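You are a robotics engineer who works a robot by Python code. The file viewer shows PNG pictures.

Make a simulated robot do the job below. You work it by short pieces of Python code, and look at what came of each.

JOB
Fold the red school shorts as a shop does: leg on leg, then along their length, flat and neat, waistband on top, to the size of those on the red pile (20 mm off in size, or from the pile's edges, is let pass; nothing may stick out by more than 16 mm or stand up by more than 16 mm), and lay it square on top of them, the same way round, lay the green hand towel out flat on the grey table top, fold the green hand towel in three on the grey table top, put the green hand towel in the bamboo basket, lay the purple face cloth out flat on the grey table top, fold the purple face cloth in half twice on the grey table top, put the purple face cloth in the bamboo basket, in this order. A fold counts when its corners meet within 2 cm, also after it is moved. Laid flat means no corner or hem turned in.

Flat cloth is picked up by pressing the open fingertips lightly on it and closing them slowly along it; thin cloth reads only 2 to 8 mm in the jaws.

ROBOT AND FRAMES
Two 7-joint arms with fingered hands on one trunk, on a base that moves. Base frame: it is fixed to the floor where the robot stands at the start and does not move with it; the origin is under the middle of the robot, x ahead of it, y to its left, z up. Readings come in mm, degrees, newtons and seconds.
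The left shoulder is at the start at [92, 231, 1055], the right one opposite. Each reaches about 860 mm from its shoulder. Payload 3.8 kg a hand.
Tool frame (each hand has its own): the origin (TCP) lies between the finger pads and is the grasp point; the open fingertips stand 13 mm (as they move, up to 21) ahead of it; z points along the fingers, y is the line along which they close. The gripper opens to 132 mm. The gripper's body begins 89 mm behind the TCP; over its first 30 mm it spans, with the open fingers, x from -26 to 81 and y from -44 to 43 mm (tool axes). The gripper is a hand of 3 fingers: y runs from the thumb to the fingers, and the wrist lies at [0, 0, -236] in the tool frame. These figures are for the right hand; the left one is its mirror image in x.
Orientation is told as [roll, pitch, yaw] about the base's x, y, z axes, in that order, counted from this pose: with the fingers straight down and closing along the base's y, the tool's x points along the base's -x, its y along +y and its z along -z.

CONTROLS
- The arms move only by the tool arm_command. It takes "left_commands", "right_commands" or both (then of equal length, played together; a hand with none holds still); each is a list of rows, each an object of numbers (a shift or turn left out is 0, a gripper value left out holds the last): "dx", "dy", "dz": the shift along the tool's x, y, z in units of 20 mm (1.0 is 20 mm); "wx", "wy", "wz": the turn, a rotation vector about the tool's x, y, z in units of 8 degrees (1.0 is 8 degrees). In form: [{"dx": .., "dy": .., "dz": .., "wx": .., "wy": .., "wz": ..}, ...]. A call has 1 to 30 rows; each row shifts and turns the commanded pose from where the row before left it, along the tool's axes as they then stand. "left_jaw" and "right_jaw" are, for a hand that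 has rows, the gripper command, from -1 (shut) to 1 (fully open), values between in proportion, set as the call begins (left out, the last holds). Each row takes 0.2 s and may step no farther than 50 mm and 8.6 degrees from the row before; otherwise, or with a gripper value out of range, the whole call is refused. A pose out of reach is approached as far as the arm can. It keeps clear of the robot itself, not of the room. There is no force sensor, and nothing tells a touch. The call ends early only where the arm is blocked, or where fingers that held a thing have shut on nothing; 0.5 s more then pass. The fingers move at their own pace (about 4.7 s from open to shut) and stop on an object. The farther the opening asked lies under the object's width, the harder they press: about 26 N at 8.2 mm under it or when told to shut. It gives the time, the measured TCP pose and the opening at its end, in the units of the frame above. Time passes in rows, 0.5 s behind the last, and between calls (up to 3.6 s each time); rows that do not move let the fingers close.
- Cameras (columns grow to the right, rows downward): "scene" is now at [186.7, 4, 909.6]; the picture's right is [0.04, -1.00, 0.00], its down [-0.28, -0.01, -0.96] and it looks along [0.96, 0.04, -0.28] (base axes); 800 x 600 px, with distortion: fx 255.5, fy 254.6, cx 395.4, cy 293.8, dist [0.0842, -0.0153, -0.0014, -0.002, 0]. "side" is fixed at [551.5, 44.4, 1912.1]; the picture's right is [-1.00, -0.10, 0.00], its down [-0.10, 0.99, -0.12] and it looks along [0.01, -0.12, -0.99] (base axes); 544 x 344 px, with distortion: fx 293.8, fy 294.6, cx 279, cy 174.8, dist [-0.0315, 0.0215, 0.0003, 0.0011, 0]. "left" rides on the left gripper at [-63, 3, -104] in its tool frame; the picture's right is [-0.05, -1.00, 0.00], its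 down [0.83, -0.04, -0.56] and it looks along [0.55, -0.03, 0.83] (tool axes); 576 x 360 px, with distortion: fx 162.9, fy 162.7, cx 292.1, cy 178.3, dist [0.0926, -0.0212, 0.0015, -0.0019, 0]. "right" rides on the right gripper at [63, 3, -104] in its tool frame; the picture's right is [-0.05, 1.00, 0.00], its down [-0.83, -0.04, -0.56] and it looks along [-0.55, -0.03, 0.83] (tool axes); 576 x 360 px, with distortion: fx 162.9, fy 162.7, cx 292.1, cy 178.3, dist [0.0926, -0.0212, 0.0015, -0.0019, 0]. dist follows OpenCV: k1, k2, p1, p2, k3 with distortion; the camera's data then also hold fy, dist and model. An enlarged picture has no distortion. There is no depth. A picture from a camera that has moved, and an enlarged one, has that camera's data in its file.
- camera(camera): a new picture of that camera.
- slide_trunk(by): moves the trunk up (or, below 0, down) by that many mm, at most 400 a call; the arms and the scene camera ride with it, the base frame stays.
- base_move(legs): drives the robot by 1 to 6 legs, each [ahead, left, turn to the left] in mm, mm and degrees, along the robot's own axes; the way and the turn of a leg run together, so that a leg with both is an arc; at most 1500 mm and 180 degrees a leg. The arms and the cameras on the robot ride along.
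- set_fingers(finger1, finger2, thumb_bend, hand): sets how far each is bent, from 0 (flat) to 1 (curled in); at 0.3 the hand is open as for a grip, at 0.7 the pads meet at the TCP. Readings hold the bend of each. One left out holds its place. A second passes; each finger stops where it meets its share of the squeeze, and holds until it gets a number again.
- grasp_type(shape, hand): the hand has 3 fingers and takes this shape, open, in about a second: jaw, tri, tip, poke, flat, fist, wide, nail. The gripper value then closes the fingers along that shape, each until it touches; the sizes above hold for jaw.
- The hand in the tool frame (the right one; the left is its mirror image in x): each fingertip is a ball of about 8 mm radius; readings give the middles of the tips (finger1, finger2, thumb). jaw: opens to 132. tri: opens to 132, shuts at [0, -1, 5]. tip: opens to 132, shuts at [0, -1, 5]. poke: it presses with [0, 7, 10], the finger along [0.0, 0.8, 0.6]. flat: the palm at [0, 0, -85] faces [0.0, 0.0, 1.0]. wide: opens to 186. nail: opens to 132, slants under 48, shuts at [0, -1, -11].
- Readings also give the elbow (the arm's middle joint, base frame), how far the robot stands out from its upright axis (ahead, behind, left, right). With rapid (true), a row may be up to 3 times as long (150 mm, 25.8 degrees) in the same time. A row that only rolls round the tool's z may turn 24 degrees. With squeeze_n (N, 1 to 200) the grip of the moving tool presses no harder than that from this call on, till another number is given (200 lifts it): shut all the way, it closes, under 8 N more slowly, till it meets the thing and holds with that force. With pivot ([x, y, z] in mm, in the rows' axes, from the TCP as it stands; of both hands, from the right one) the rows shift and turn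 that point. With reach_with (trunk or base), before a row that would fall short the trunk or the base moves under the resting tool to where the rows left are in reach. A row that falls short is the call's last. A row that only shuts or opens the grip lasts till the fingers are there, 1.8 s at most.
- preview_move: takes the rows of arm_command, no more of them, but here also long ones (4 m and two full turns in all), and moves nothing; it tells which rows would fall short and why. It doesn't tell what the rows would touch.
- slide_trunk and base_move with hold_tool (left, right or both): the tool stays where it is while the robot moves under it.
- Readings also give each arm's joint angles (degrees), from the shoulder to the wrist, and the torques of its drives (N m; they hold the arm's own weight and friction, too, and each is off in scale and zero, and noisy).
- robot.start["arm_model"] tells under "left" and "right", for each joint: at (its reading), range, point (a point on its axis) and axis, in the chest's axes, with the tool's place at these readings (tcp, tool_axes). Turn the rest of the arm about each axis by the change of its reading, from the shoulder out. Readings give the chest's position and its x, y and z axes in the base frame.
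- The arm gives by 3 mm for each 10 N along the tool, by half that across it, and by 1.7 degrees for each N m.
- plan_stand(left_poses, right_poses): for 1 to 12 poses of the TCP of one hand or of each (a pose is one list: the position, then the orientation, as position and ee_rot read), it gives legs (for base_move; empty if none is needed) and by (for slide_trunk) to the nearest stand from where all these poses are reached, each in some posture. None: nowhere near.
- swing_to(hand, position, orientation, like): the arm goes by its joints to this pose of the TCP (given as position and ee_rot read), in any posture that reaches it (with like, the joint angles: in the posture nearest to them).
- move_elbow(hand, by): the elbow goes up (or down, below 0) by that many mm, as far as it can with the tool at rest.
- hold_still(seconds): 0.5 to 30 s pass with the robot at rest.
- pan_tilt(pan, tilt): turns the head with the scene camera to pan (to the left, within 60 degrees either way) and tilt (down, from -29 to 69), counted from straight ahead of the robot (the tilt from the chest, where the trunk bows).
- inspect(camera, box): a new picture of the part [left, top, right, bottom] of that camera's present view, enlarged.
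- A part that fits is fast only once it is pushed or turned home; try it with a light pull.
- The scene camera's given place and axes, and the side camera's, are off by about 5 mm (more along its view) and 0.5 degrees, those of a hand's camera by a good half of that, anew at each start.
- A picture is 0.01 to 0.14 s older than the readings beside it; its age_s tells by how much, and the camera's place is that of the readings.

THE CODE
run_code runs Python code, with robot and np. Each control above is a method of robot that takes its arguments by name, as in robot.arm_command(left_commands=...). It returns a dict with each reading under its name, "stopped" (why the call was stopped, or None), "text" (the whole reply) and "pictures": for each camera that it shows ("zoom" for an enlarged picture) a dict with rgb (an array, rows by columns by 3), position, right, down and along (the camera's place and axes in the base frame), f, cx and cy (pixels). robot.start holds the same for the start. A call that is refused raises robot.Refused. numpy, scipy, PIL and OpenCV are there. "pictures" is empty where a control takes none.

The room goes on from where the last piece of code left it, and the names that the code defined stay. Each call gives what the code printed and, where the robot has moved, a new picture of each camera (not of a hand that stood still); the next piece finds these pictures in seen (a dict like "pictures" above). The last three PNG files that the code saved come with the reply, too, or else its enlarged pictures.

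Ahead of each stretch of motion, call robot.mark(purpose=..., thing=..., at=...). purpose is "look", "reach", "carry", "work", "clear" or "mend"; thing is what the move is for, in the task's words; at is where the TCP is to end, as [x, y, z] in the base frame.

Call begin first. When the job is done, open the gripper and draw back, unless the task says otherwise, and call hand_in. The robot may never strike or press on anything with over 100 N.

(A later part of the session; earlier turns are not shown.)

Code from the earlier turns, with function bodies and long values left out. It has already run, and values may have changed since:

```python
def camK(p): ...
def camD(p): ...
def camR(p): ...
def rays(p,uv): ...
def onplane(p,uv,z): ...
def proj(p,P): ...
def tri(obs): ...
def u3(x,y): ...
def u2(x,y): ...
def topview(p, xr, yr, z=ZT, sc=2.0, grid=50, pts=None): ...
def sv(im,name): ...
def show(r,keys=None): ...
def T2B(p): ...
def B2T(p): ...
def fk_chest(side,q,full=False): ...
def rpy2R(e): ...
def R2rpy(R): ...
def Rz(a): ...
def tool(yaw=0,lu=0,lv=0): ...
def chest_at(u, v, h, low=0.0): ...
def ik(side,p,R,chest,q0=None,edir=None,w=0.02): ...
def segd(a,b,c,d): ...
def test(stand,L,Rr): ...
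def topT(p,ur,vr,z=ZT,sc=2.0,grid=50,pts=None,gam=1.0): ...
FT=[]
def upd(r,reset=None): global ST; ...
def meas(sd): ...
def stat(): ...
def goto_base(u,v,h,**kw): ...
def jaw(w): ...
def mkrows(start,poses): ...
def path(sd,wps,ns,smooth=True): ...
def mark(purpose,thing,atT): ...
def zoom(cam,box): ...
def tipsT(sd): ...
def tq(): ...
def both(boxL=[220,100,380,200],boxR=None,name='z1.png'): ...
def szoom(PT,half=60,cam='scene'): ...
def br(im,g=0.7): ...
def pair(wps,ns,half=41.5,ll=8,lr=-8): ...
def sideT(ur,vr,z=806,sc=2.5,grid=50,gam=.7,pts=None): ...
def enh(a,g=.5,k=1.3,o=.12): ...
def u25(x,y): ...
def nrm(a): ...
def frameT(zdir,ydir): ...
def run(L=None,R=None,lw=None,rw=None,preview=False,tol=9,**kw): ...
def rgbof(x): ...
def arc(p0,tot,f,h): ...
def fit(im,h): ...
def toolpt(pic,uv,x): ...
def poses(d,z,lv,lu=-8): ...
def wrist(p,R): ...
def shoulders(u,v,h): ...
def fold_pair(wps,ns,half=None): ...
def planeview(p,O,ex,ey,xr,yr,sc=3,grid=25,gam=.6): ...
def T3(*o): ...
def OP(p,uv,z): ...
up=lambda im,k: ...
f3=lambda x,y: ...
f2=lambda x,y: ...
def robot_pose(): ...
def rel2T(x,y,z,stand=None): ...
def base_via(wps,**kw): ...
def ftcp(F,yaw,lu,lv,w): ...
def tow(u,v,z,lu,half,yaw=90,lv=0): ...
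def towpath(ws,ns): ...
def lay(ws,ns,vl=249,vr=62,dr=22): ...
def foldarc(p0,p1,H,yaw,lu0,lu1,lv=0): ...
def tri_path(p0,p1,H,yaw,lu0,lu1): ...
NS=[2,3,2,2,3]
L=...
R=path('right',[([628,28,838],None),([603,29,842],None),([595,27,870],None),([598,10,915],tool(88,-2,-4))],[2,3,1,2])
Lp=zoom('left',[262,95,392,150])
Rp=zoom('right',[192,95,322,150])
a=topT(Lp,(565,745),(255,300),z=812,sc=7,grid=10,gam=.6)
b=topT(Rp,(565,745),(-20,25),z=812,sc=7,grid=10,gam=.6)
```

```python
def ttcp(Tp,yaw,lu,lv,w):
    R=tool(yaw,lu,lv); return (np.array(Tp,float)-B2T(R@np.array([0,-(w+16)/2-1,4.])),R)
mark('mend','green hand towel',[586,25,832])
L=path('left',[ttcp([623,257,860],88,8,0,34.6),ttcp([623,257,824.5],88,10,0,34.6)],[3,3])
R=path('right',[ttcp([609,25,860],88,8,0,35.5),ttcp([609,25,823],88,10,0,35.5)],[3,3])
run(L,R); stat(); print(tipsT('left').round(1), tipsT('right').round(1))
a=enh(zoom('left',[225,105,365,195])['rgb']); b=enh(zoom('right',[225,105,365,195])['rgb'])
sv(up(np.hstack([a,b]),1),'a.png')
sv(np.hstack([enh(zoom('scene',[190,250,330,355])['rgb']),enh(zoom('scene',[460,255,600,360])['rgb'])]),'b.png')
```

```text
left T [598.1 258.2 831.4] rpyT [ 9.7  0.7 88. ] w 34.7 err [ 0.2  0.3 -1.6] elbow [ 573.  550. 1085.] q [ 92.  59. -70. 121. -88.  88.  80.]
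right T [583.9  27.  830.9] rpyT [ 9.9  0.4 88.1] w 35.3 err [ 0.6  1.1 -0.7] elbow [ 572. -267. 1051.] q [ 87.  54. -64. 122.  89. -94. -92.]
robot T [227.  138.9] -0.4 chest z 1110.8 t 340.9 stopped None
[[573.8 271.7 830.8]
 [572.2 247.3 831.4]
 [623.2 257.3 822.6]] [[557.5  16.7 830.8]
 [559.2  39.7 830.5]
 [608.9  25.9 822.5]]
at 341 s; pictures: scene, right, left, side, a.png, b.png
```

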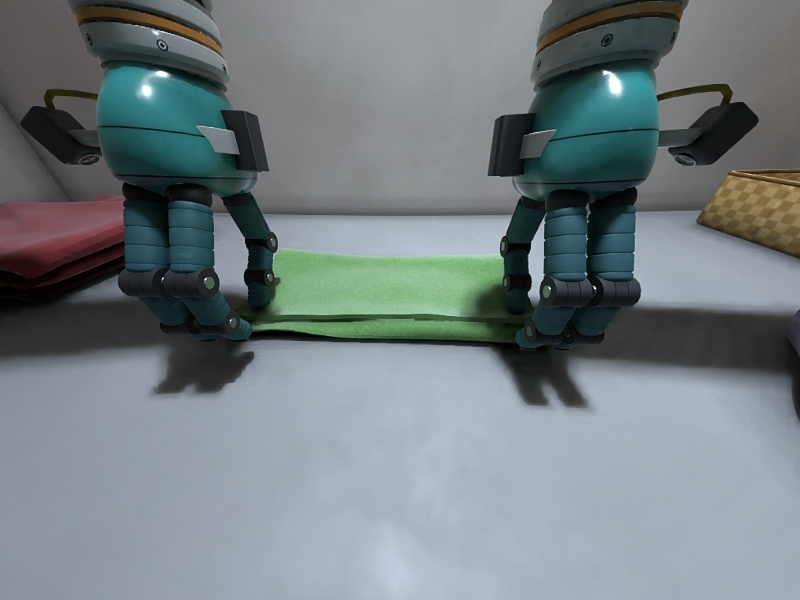

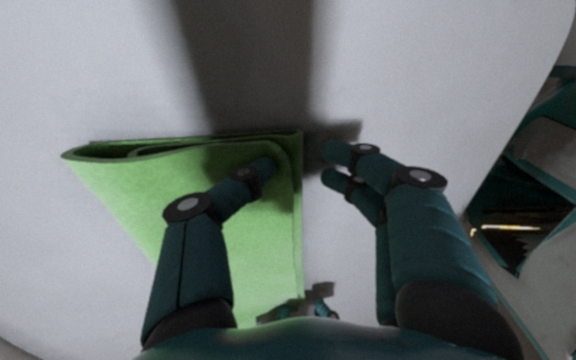

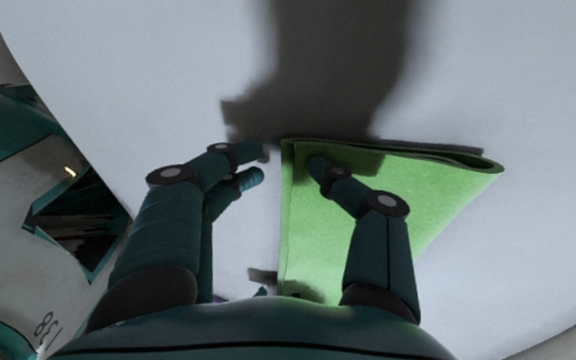

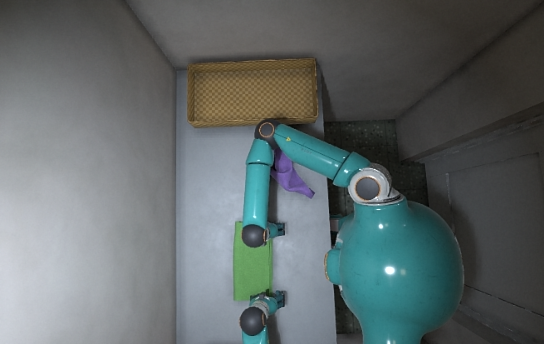

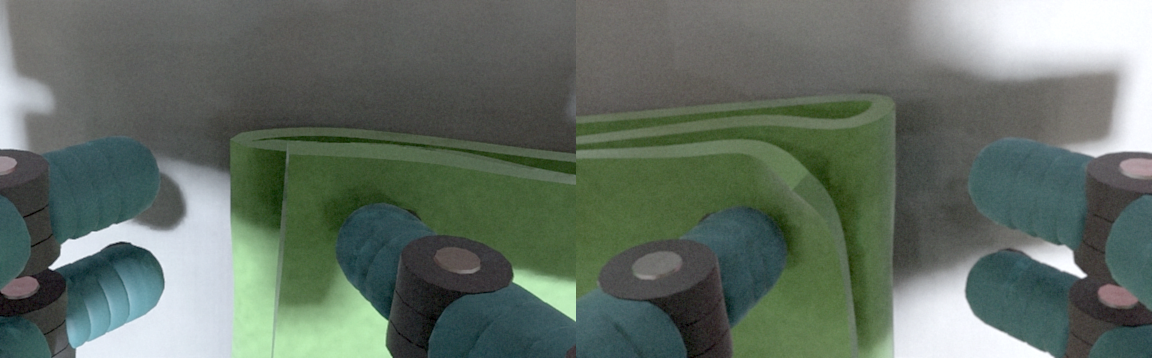

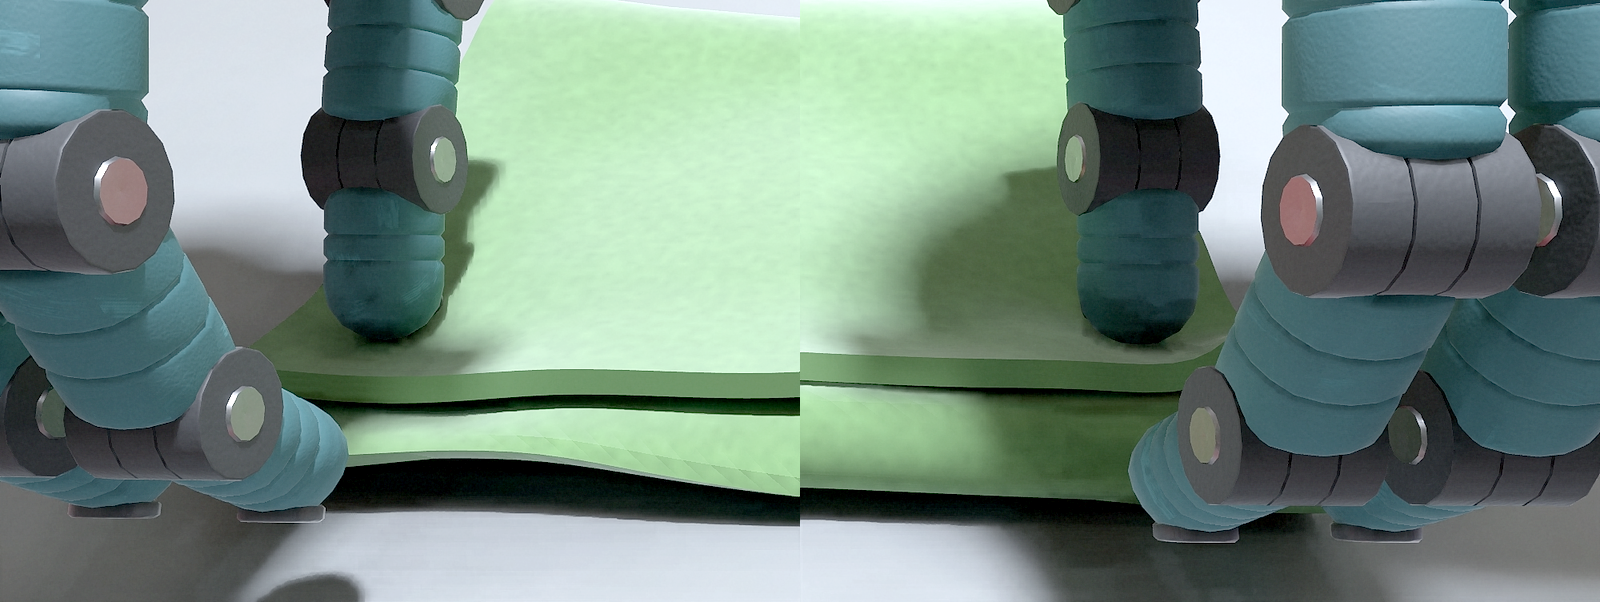

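```python
Sl=zoom('scene',[190,250,330,355]); Sr=zoom('scene',[460,255,600,360]); Ll=zoom('left',[225,105,365,195]); Rr_=zoom('right',[225,105,365,195])
def onU(p,uv,u):
    d=B2T(rays(p,np.array(uv,float).reshape(-1,2))); o=B2T(p['position']); t=(u-o[0])/d[:,0]; return (o+d*t[:,None]).round(1)
print('left hem u',OP(Ll,[[288,150],[280,260],[231,200]],820)); print('right hem u',OP(Rr_,[[225,195],[275,290],[316,200]],820))
print('L hem top/bot',onU(Sl,[[270,366],[270,385],[420,376],[420,403],[600,370],[600,397]],599))
print('L nose',onU(Sl,[[420,458]],586),'loop top',onU(Sl,[[420,415]],596),'thumb bottom',onU(Sl,[[385,341]],623),'finger nail',onU(Sl,[[282,520]],572))
print('R hem top/bot',onU(Sr,[[100,354],[100,384],[350,361],[350,390],[425,318],[425,345]],585))
print('R nose',onU(Sr,[[200,490]],572),'loop top',onU(Sr,[[100,392]],582),'thumb bottom',onU(Sr,[[338,343]],609),'finger nail',onU(Sr,[[395,541]],558))
```

```text
left hem u [[598.8 275.4 820. ]
 [597.8 251.4 820. ]
 [587.7 264.1 820. ]]
right hem u [[591.2  17.4 820. ]
 [583.5  40.7 820. ]
 [573.6  21.4 820. ]]
L hem top/bot [[599.  271.1 817.8]
 [599.  272.4 814. ]
 [599.  248.5 815.7]
 [599.  250.  810.3]
 [599.  220.2 816.8]
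 [599.  221.3 811.4]]
L nose [[586.  244.7 810.4]] loop top [[596.  248.7 810.3]] thumb bottom [[623.  267.4 804.2]] finger nail [[572.  258.4 811.3]]
R hem top/bot [[585.   69.  825. ]
 [585.   68.  819.3]
 [585.   32.2 823.6]
 [585.   30.7 818. ]
 [585.   23.6 831.5]
 [585.   22.1 826.5]]
R nose [[572.   55.5 810.5]] loop top [[582.   69.  820.4]] thumb bottom [[609.   20.3 807.6]] finger nail [[558.   34.6 814.6]]
at 341 s; pictures: 672_zoom.png, 673_zoom.png, 674_zoom.png
```

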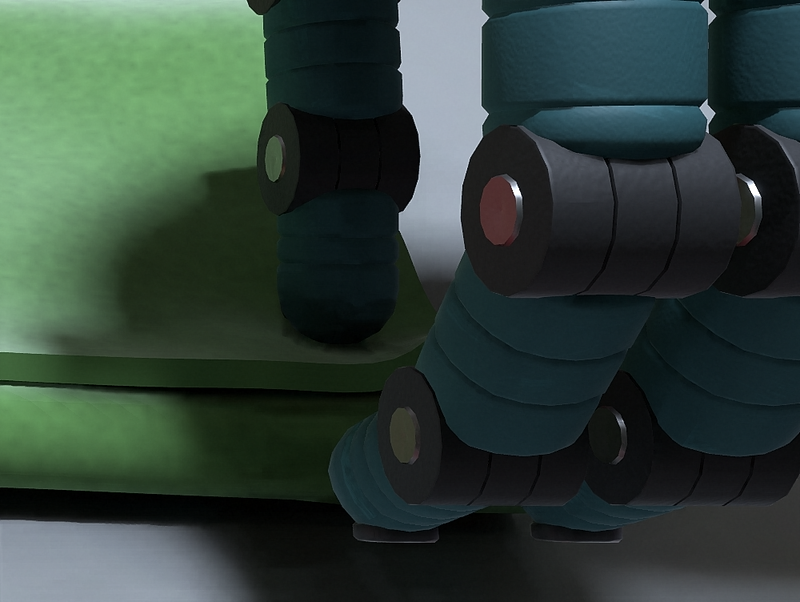

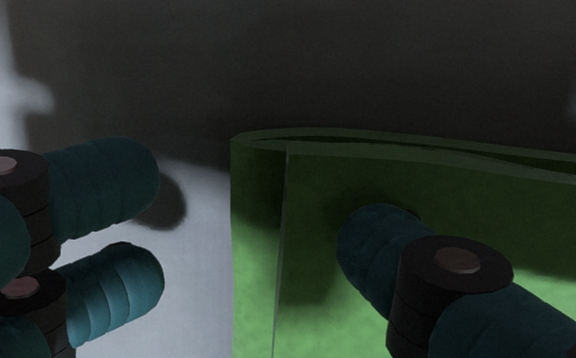

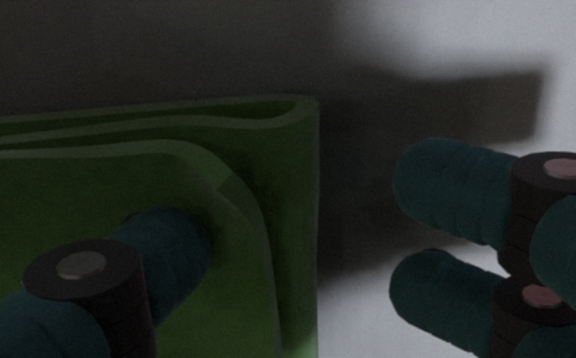

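```python
L=path('left',[ttcp([623,257,824],88,12,0,18),ttcp([622,257,828],88,12,0,2)],[4,5])
R=path('right',[ttcp([609,25,823.5],88,15,0,18),ttcp([608,25,828],88,14,0,2)],[4,5])
run(L,R,lw=1,rw=1,squeeze_n=9); stat()
a=enh(zoom('left',[225,105,365,195])['rgb']); b=enh(zoom('right',[225,105,365,195])['rgb'])
sv(up(np.hstack([a,b]),1),'a.png')
sv(np.hstack([enh(zoom('scene',[190,250,330,355])['rgb']),enh(zoom('scene',[460,255,600,360])['rgb'])]),'b.png')
```

```text
left T [613.2 257.6 831.6] rpyT [12.2  0.4 88.2] w 0.0 err [ 0.2  0.2 -2.4] elbow [ 577.  543. 1083.] q [ 92.  57. -70. 116. -85.  89.  77.]
right T [599.9  26.9 833.5] rpyT [14.3  0.1 88.1] w 0.0 err [ 0.6  1.5 -0.8] elbow [ 575. -262. 1051.] q [ 87.  53. -63. 115.  94. -95. -98.]
robot T [227.  138.9] -0.4 chest z 1111.3 t 343.2 stopped None
at 343 s; pictures: scene, right, left, side, a.png, b.png
```

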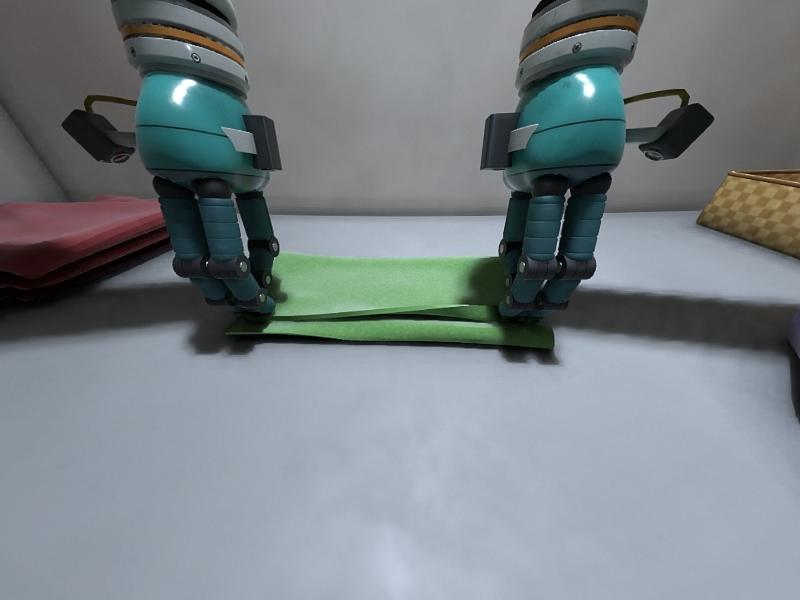

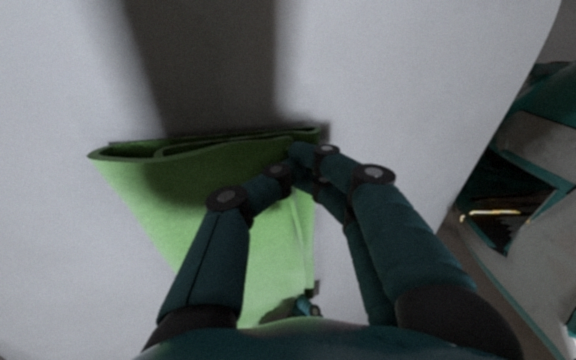

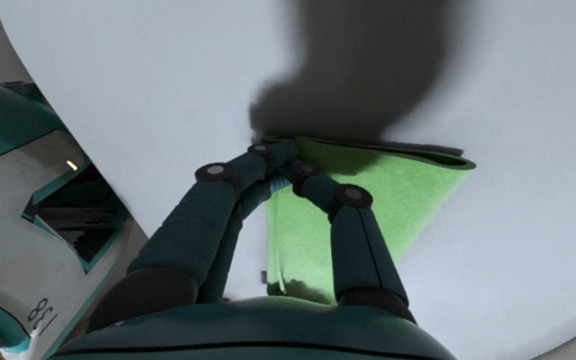

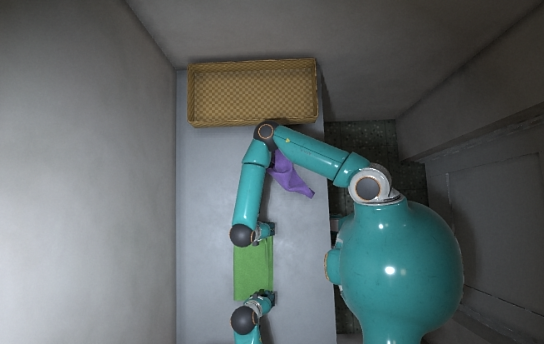

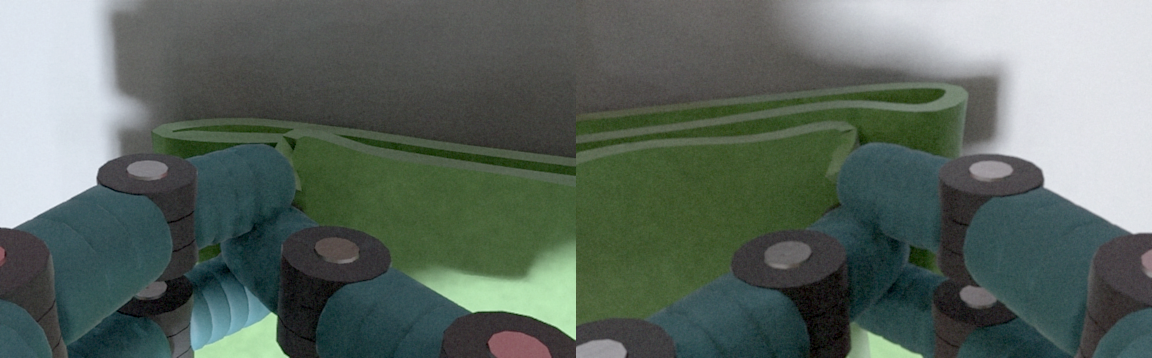

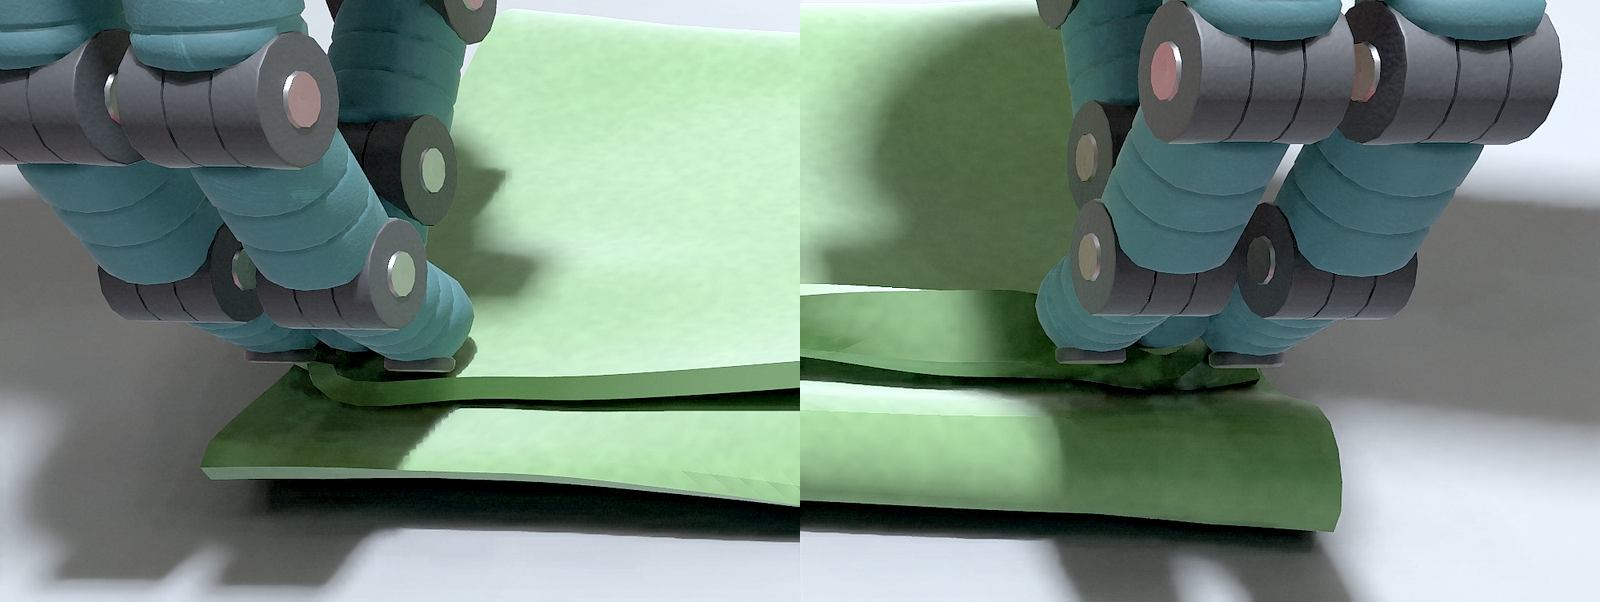

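```python
L=path('left',[([613,257.4,848],tool(88,9,0)),([608,256,852],None)],[3,4])
R=path('right',[([600,25.4,850],tool(88,9,0)),([595,26,854],None)],[3,4])
run(L,R,lw=46,rw=46,squeeze_n=14); stat()
Lp=zoom('left',[245,100,445,200]); Rp=zoom('right',[135,100,335,200])
a=topT(Lp,(555,745),(225,300),z=816,sc=5,grid=10,gam=.6); b=topT(Rp,(555,745),(-20,55),z=816,sc=5,grid=10,gam=.6)
sv(np.hstack([a,b]),'a.png')
sv(br(zoom('scene',[190,230,600,380])['rgb']),'b.png')
```

```text
left T [608.2 256.3 850.1] rpyT [ 9.3  0.3 88.2] w 45.4 err [ 0.2  0.3 -1.9] elbow [ 576.  547. 1094.] q [ 94.  59. -69. 120. -86.  90.  80.]
right T [596.2  26.5 853.3] rpyT [ 9.2  0.  88.1] w 46.4 err [ 1.2  0.5 -0.7] elbow [ 574. -268. 1064.] q [ 89.  54. -62. 121.  92. -96. -93.]
robot T [227.  138.9] -0.4 chest z 1111.3 t 345.0 stopped None
at 345 s; pictures: scene, right, left, side, a.png, b.png
```

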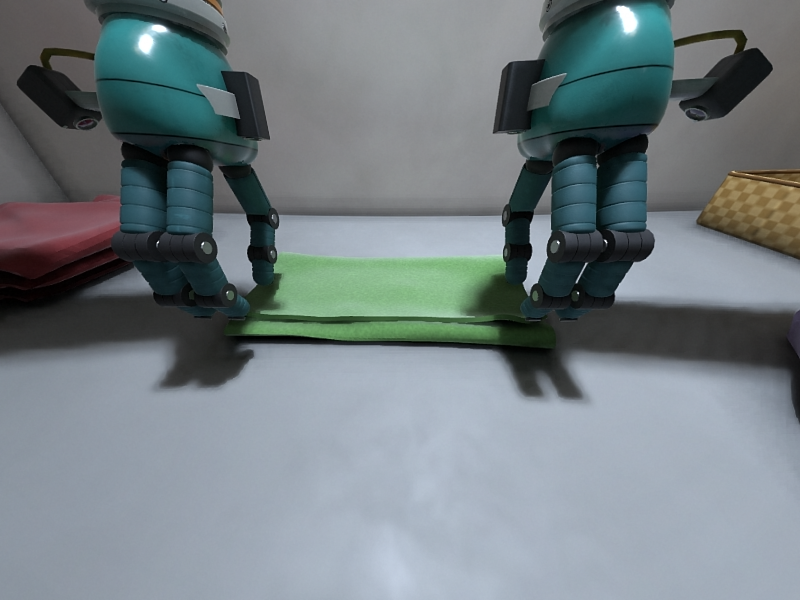

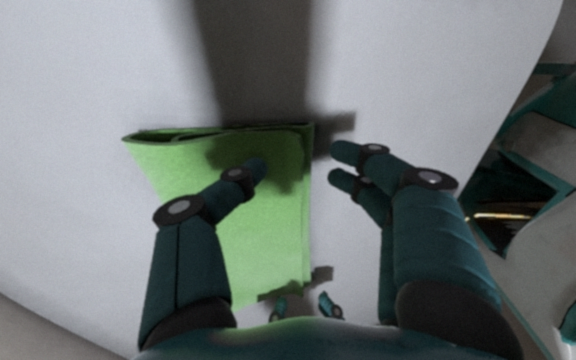

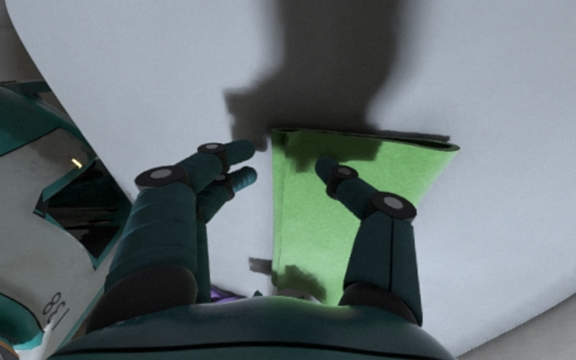

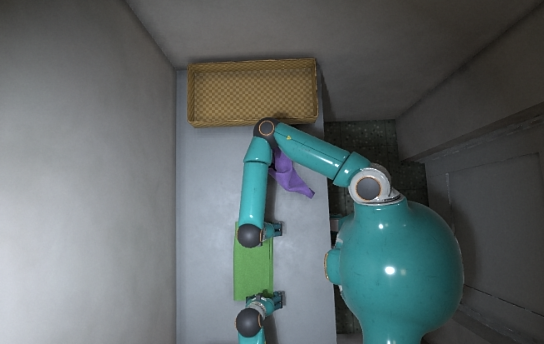

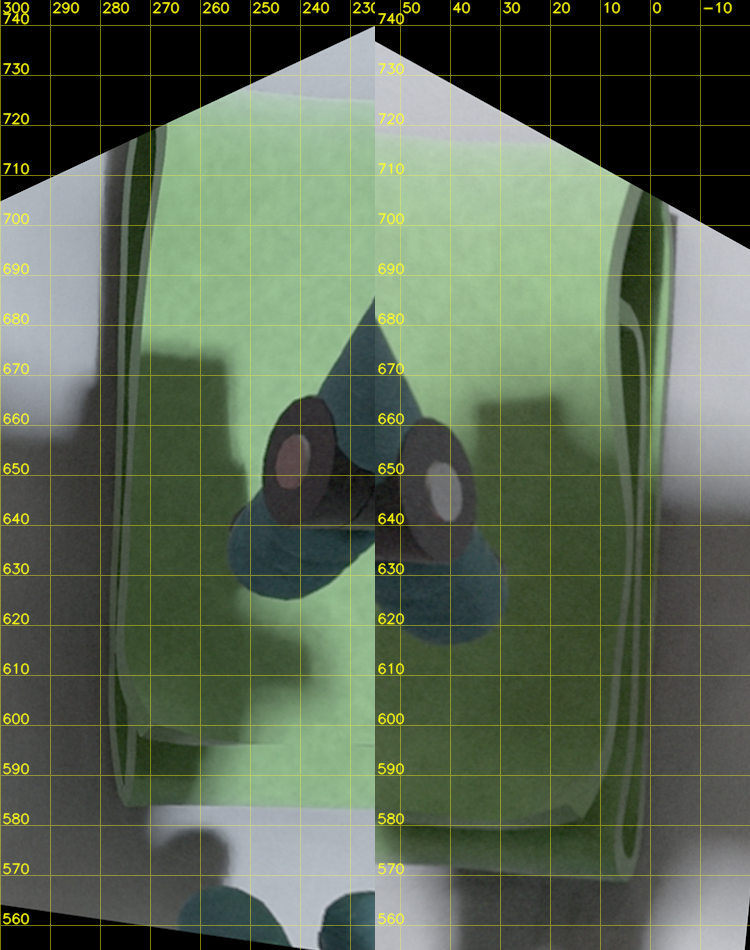

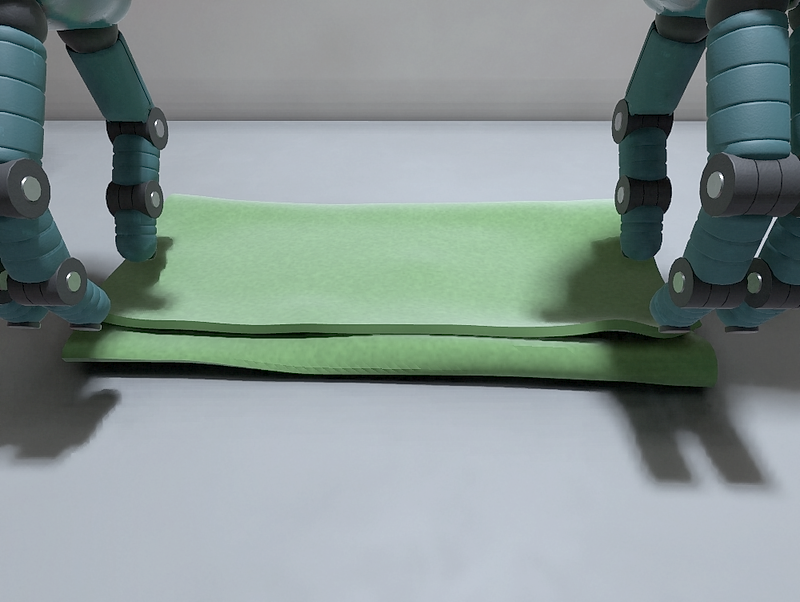

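```python
stat()
```

```text
<lambda> (im, k)
left T [608.2 256.3 850.1] rpyT [ 9.3  0.3 88.2] w 45.4 err [ 0.2  0.3 -1.9] elbow [ 576.  547. 1094.] q [ 94.  59. -69. 120. -86.  90.  80.]
right T [596.2  26.5 853.3] rpyT [ 9.2  0.  88.1] w 46.4 err [ 1.2  0.5 -0.7] elbow [ 574. -268. 1064.] q [ 89.  54. -62. 121.  92. -96. -93.]
robot T [227.  138.9] -0.4 chest z 1111.3 t 345.0 stopped None
at 345 s; pictures: none, as the robot has not moved
```

```python
ps={c:robot.camera(camera=c)['pictures'][c] for c in ('scene','side','left','right')}
sv(ps['scene']['rgb'],'a.png')
sv(np.vstack([up(br(ps['left']['rgb']),2),up(br(ps['right']['rgb']),2)]),'b.png')
im=sideT((360,950),(-620,740),z=806,sc=1.0,grid=100)
print(type(im))
sv(im,'c.png')
```

```text
<class 'numpy.ndarray'>
at 345 s; pictures: a.png, b.png, c.png
```

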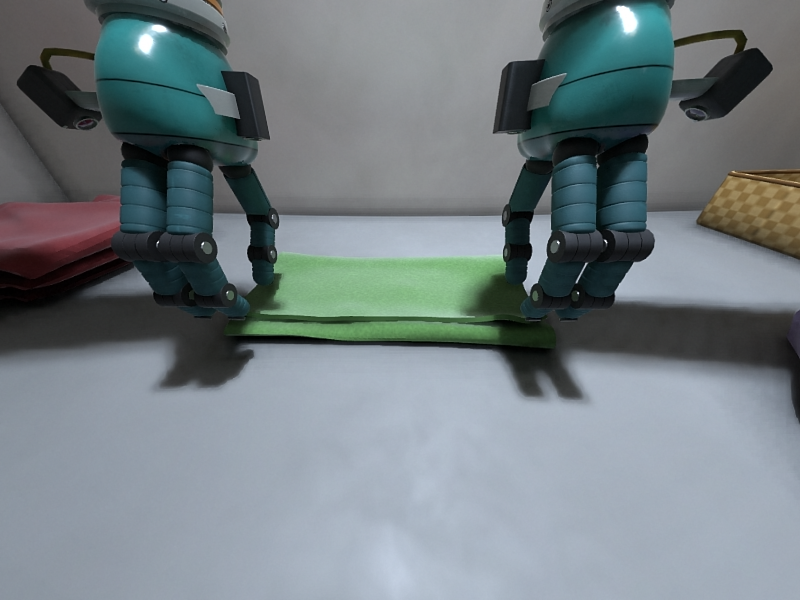

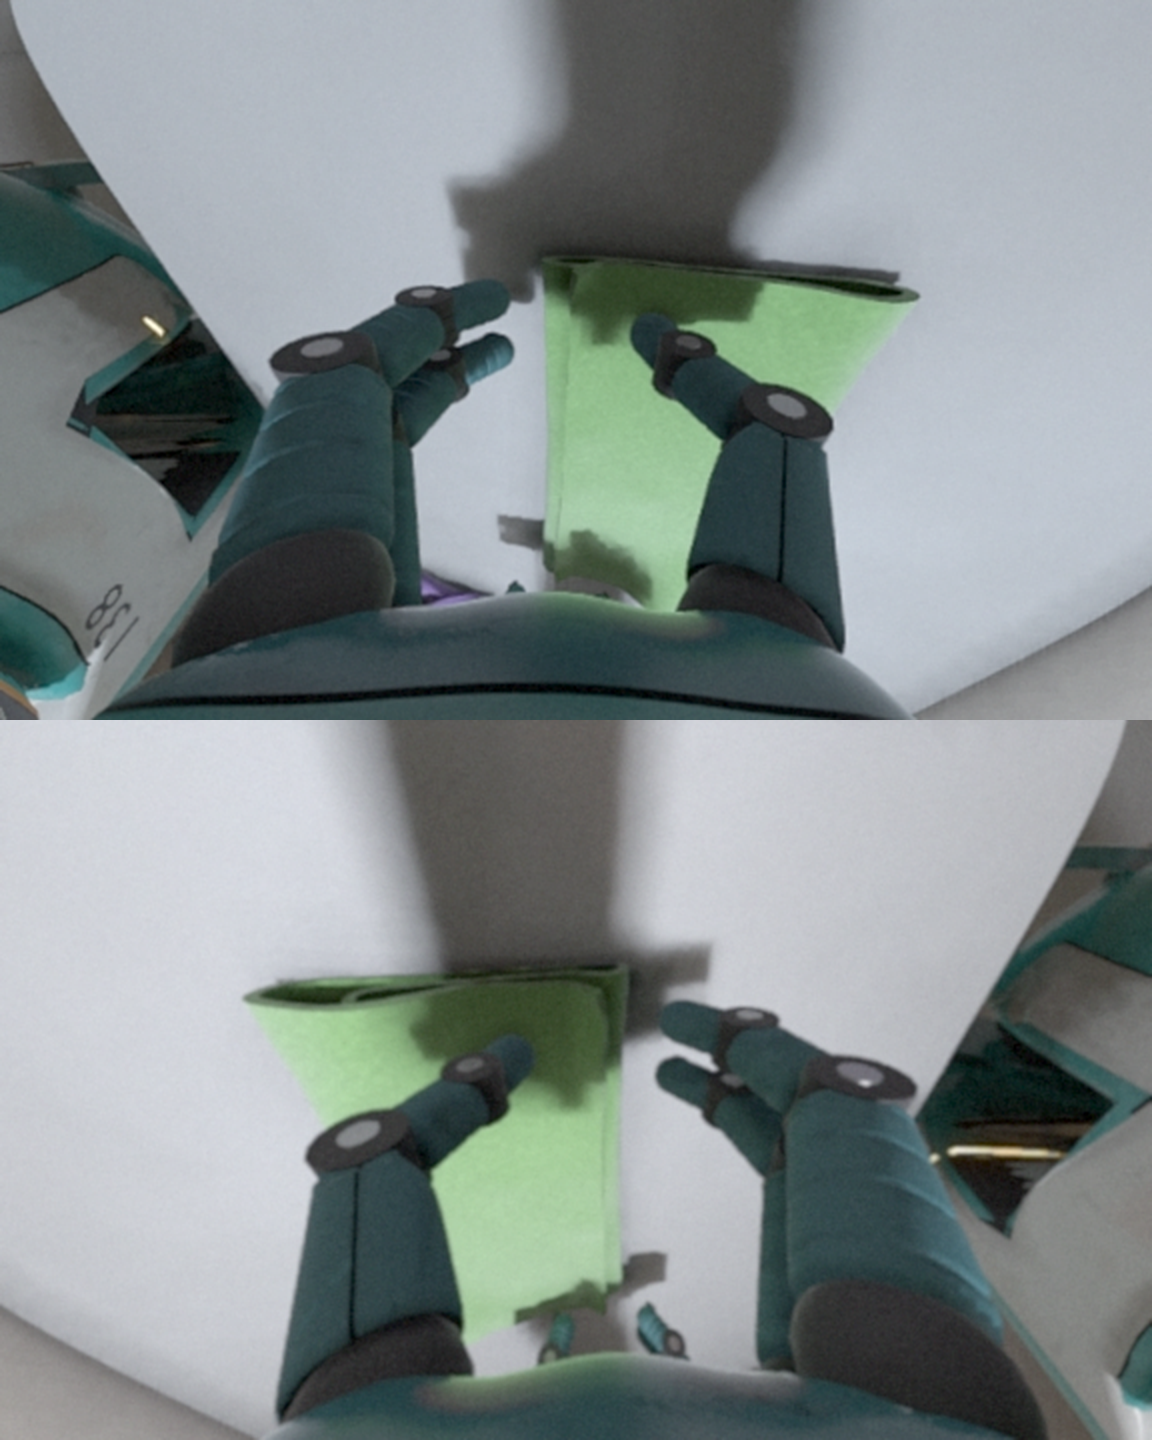

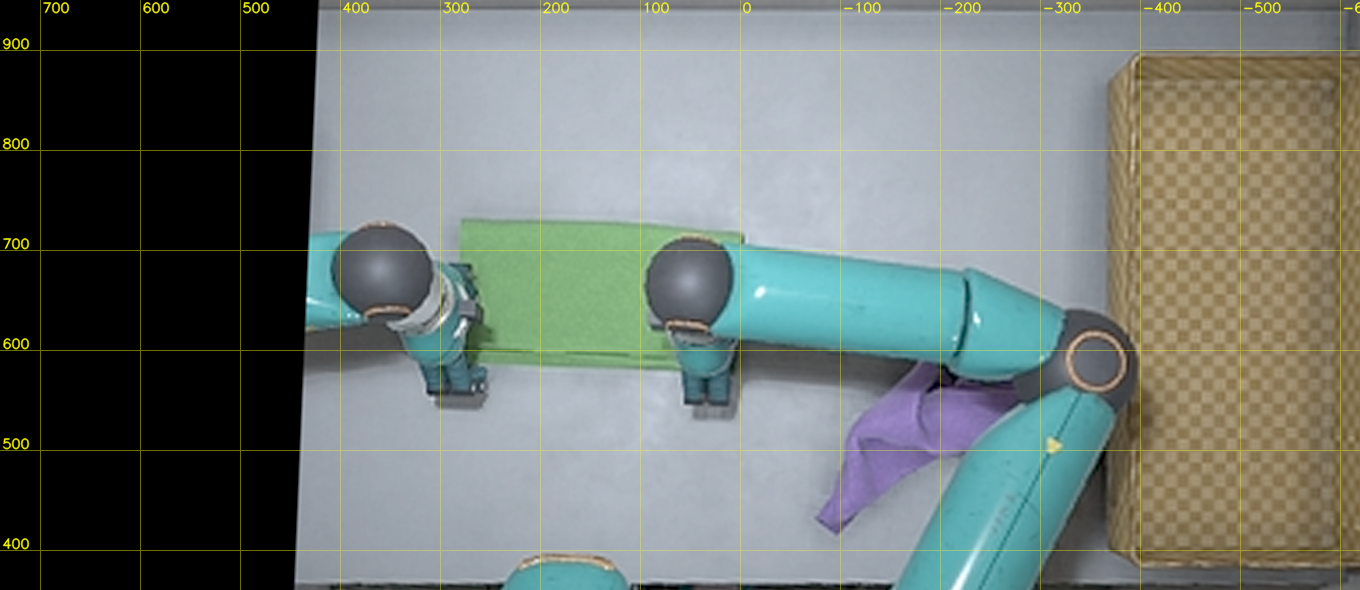

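```python
zl=zoom('left',[260,100,470,190]); zr=zoom('right',[110,100,320,190])
sv(np.vstack([enh(zl['rgb']),enh(zr['rgb'])]),'a.png')
print(zl['rgb'].shape)
a=planeview(zl,(0,279,0),(1,0,0),(0,0,1),(560,750),(780,850),sc=6,grid=10)
b=planeview(zr,(0,-3,0),(1,0,0),(0,0,1),(560,750),(780,850),sc=6,grid=10)
sv(np.vstack([a,b]),'b.png')
zs=zoom('scene',[200,230,600,380]); sv(zs['rgb'],'c.png')
```

```text
(358, 576, 3)
at 345 s; pictures: a.png, b.png, c.png
```

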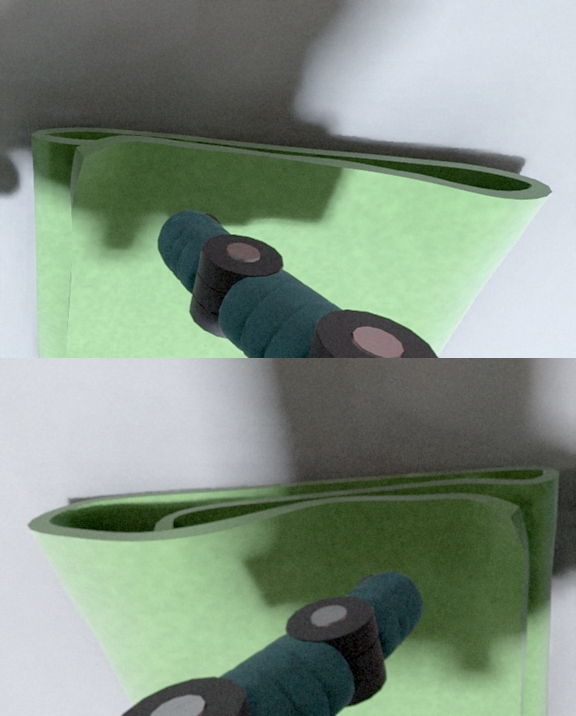

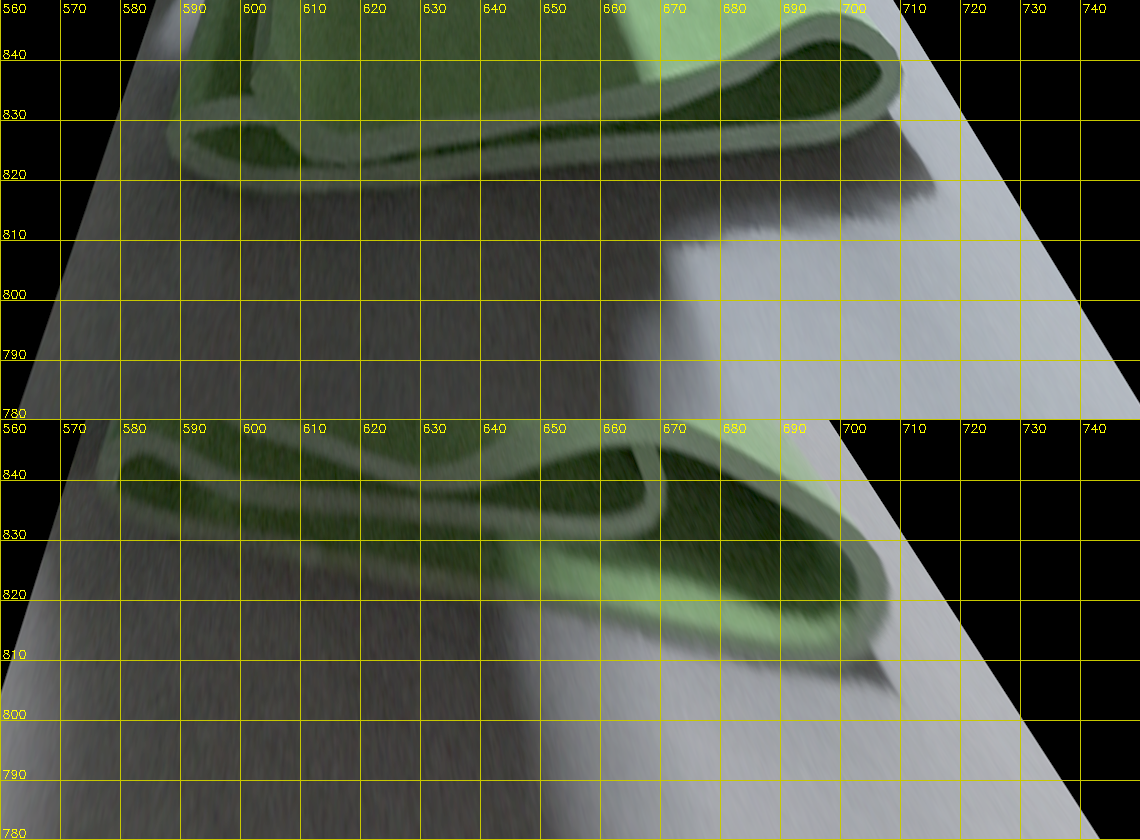

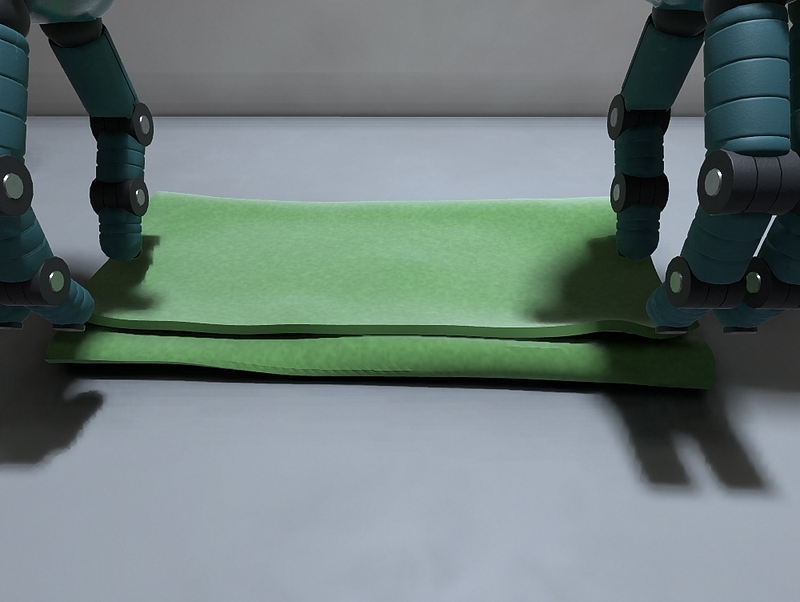

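```python
zL=zoom('scene',[215,300,295,360]); zR=zoom('scene',[490,300,570,360])
sv(np.hstack([enh(zL['rgb']),enh(zR['rgb'])]),'a.png'); print(zL['rgb'].shape)
a=planeview(zs,(592,0,0),(0,-1,0),(0,0,1),(-290,15),(790,840),sc=4.5,grid=10)
b=planeview(zs,(577,0,0),(0,-1,0),(0,0,1),(-290,15),(790,840),sc=4.5,grid=10)
sv(np.vstack([a,b]),'b.png')
print(B2T(zs['position']))
for sd in('left','right'):
    print(sd,tipsT(sd).round(1))
    rows=sorted([(round(w,1),t.round(1).tolist()) for s,sh,w,t in FT if s==sd and sh=='jaw'])
    last=-9
    for w,t in rows:
        if w-last>4: print('  ',w,t); last=w
```

```text
(602, 800, 3)
[419.2 135.5 961.1]
left [[576.5 269.4 850.1]
 [576.2 245.1 849.6]
 [639.1 254.8 841.4]]
   0.0 [[-12.9, 9.1, 5.3], [12.3, 9.9, 4.6], [0.7, -6.4, 4.1]]
   4.1 [[-11.7, 12.2, 5.2], [12.7, 13.2, 6.2], [0.0, -10.4, 3.9]]
   8.2 [[-12.0, 12.4, 6.0], [11.5, 12.5, 5.1], [0.0, -13.2, 4.2]]
   19.4 [[-12.2, 17.0, 6.2], [12.1, 17.5, 4.9], [-0.1, -17.2, 3.7]]
   31.2 [[-11.6, 23.4, 5.3], [12.0, 23.4, 4.8], [-0.1, -23.8, 3.8]]
   36.4 [[-12.4, 26.7, 4.7], [12.1, 25.8, 5.9], [0.3, -27.5, 3.9]]
   40.9 [[-12.3, 29.1, 3.7], [11.7, 27.6, 5.2], [-0.6, -29.3, 4.5]]
   45.0 [[-11.7, 30.0, 5.1], [12.4, 30.6, 4.8], [0.4, -32.5, 3.7]]
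   131.9 [[-12.3, 73.3, 5.5], [12.6, 74.5, 5.0], [-0.1, -75.8, 4.2]]
right [[563.7  15.4 853.8]
 [564.9  39.  853.7]
 [627.1  25.7 844.6]]
   0.0 [[11.2, 3.7, 5.0], [-12.2, 3.7, 5.5], [0.2, -6.2, 1.8]]
   4.3 [[12.4, 11.9, 4.6], [-11.8, 12.5, 4.5], [0.0, -8.7, 3.9]]
   8.6 [[12.1, 12.2, 5.3], [-11.7, 12.4, 4.5], [0.3, -13.1, 3.0]]
   18.2 [[11.8, 17.3, 5.7], [-11.9, 17.5, 5.1], [0.0, -18.5, 4.4]]
   28.7 [[12.6, 22.8, 4.9], [-11.7, 23.8, 5.4], [-0.3, -24.0, 4.6]]
   35.3 [[11.2, 25.7, 4.7], [-11.9, 24.7, 4.6], [0.2, -26.1, 4.0]]
   39.4 [[11.3, 28.2, 4.9], [-13.3, 28.1, 5.9], [0.6, -28.7, 3.0]]
   43.6 [[12.6, 26.4, 4.8], [-11.9, 32.0, 4.8], [0.0, -30.0, 2.7]]
   48.6 [[11.2, 31.6, 5.1], [-12.2, 31.7, 4.7], [-0.5, -33.1, 3.8]]
   52.8 [[12.6, 35.9, 5.8], [-11.8, 34.3, 5.1], [-0.4, -34.8, 3.6]]
   69.7 [[12.3, 43.1, 4.7], [-12.1, 41.7, 4.7], [-0.2, -44.6, 4.0]]
   131.9 [[12.6, 74.1, 5.0], [-12.3, 74.0, 5.3], [0.5, -75.2, 4.5]]
at 345 s; pictures: a.png, b.png
```

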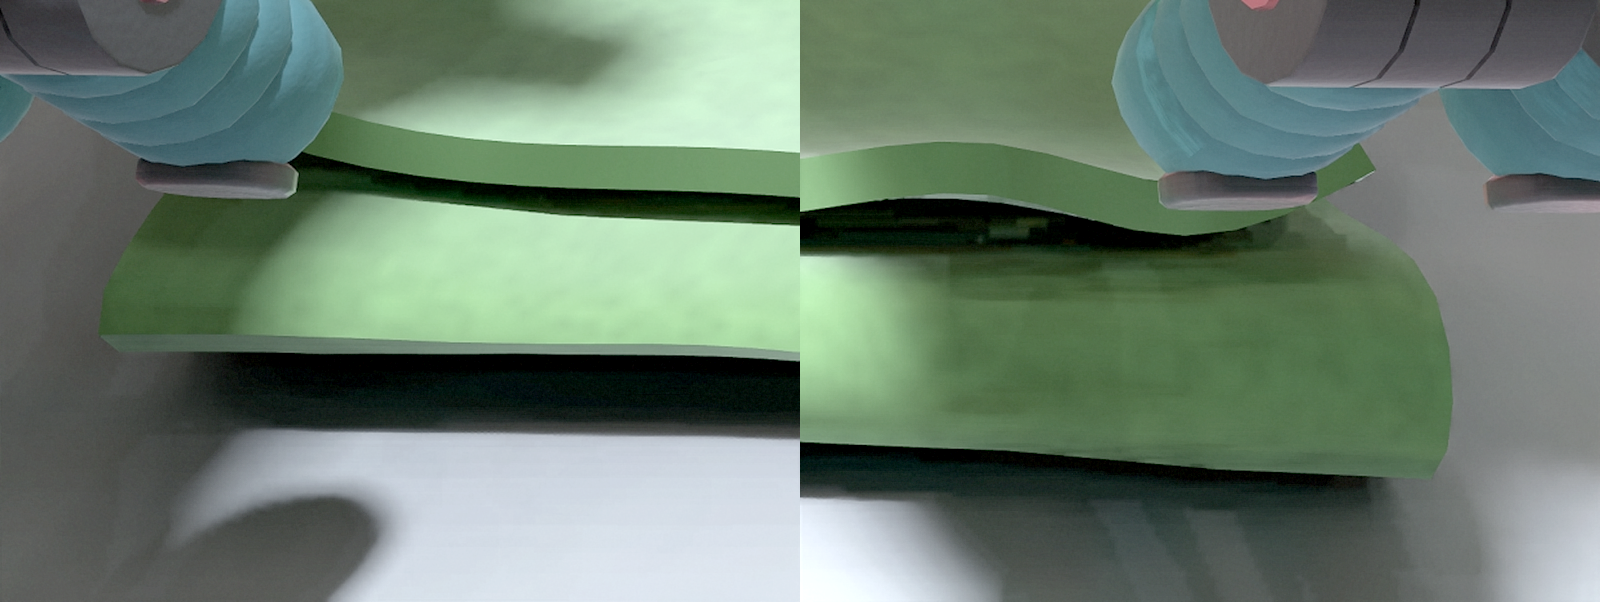

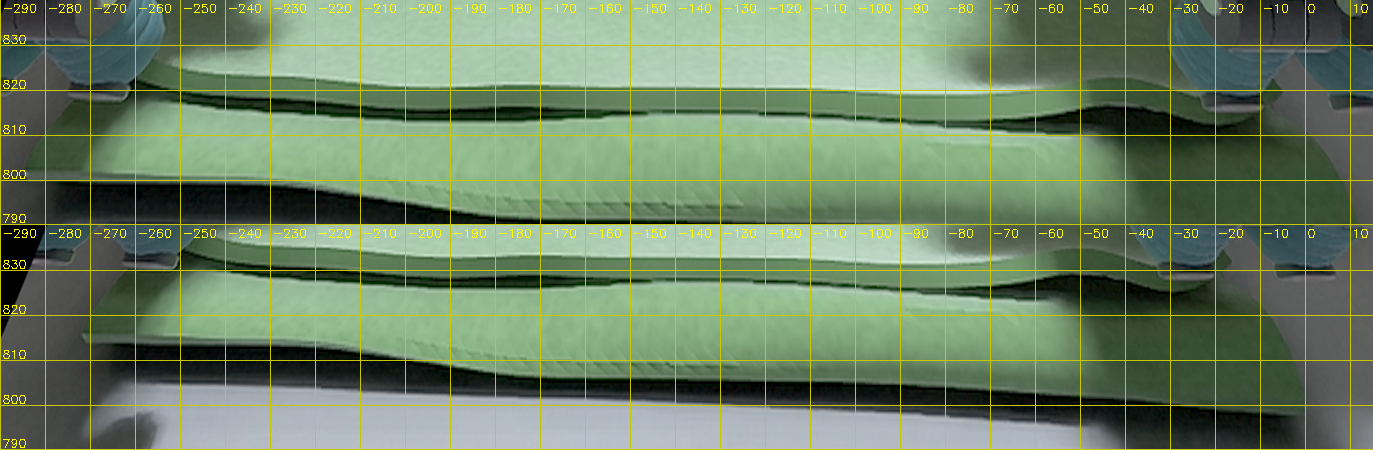

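```python
zr2=zoom('right',[270,115,330,160]); zl2=zoom('left',[262,120,322,165])
sv(np.hstack([enh(zl2['rgb'],.45),enh(zr2['rgb'],.45)]),'a.png'); print(zr2['rgb'].shape)
```

```text
(358, 576, 3)
at 345 s; pictures: a.png
```

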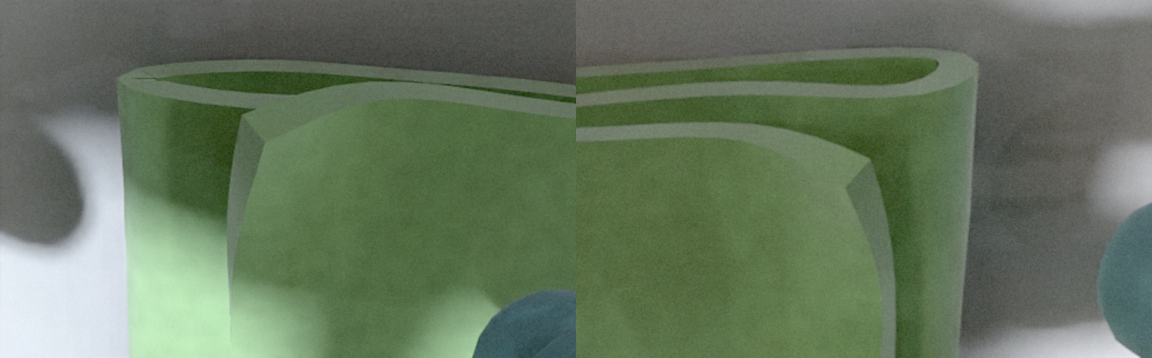

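```python
print('R hem corner lower',T3((zr2,(871-576,159)),(zR,(1376-800,169))))
print('R hem corner upper',T3((zr2,(846-576,189)),(zR,(1360-800,144))))
print('R nose',T3((zr2,(978-576,66)),(zR,(1448-800,440))))
print('L nose',T3((zl2,(118,80)),(zL,(102,337))))
# hem line: intersect hand-camera plane of the hem with scene rays
def hemx(ph,a,b,psn,uv):
    o=B2T(ph['position']); 
    A=OP(ph,a,800)-o; B=OP(ph,b,800)-o; n=np.cross(A,B)
    o2=B2T(psn['position']); d=OP(psn,uv,800)-o2
    t=(o-o2)@n/(d@n); return (o2+t*d).round(1)
print(OP(zl2,(228,270),800))
print('L hem lower',hemx(zl2,(229,230),(230,340),zL,(450,180)),hemx(zl2,(229,230),(230,340),zL,(700,190)))
print('R hem lower',hemx(zr2,(893-576,260),(895-576,350),zR,(1185-800,235)),hemx(zr2,(893-576,260),(895-576,350),zR,(950-800,198)))
```

```text
R hem corner lower (array([583.,  11., 826.]), [0.5, 0.5])
R hem corner upper (array([586.,  12., 828.]), [0.4, 0.4])
R nose (array([568.,   7., 811.]), [0.7, 0.7])
L nose (array([582., 274., 812.]), [1.2, 1.2])
[[592.9 245.6 800. ]]
Traceback (most recent call last):
  File "code148", line 13, in <module>
    print('L hem lower',hemx(zl2,(229,230),(230,340),zL,(450,180)),hemx(zl2,(229,230),(230,340),zL,(700,190)))
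                        ~~~~^^^^^^^^^^^^^^^^^^^^^^^^^^^^^^^^^^^^^^
  File "code148", line 11, in hemx
    t=(o-o2)@n/(d@n); return (o2+t*d).round(1)
      ~~~~~~^~
ValueError: matmul: Input operand 1 has a mismatch in its core dimension 0, with gufunc signature (n?,k),(k,m?)->(n?,m?) (size 1 is different from 3)
at 345 s; pictures: none, as the robot has not moved
```

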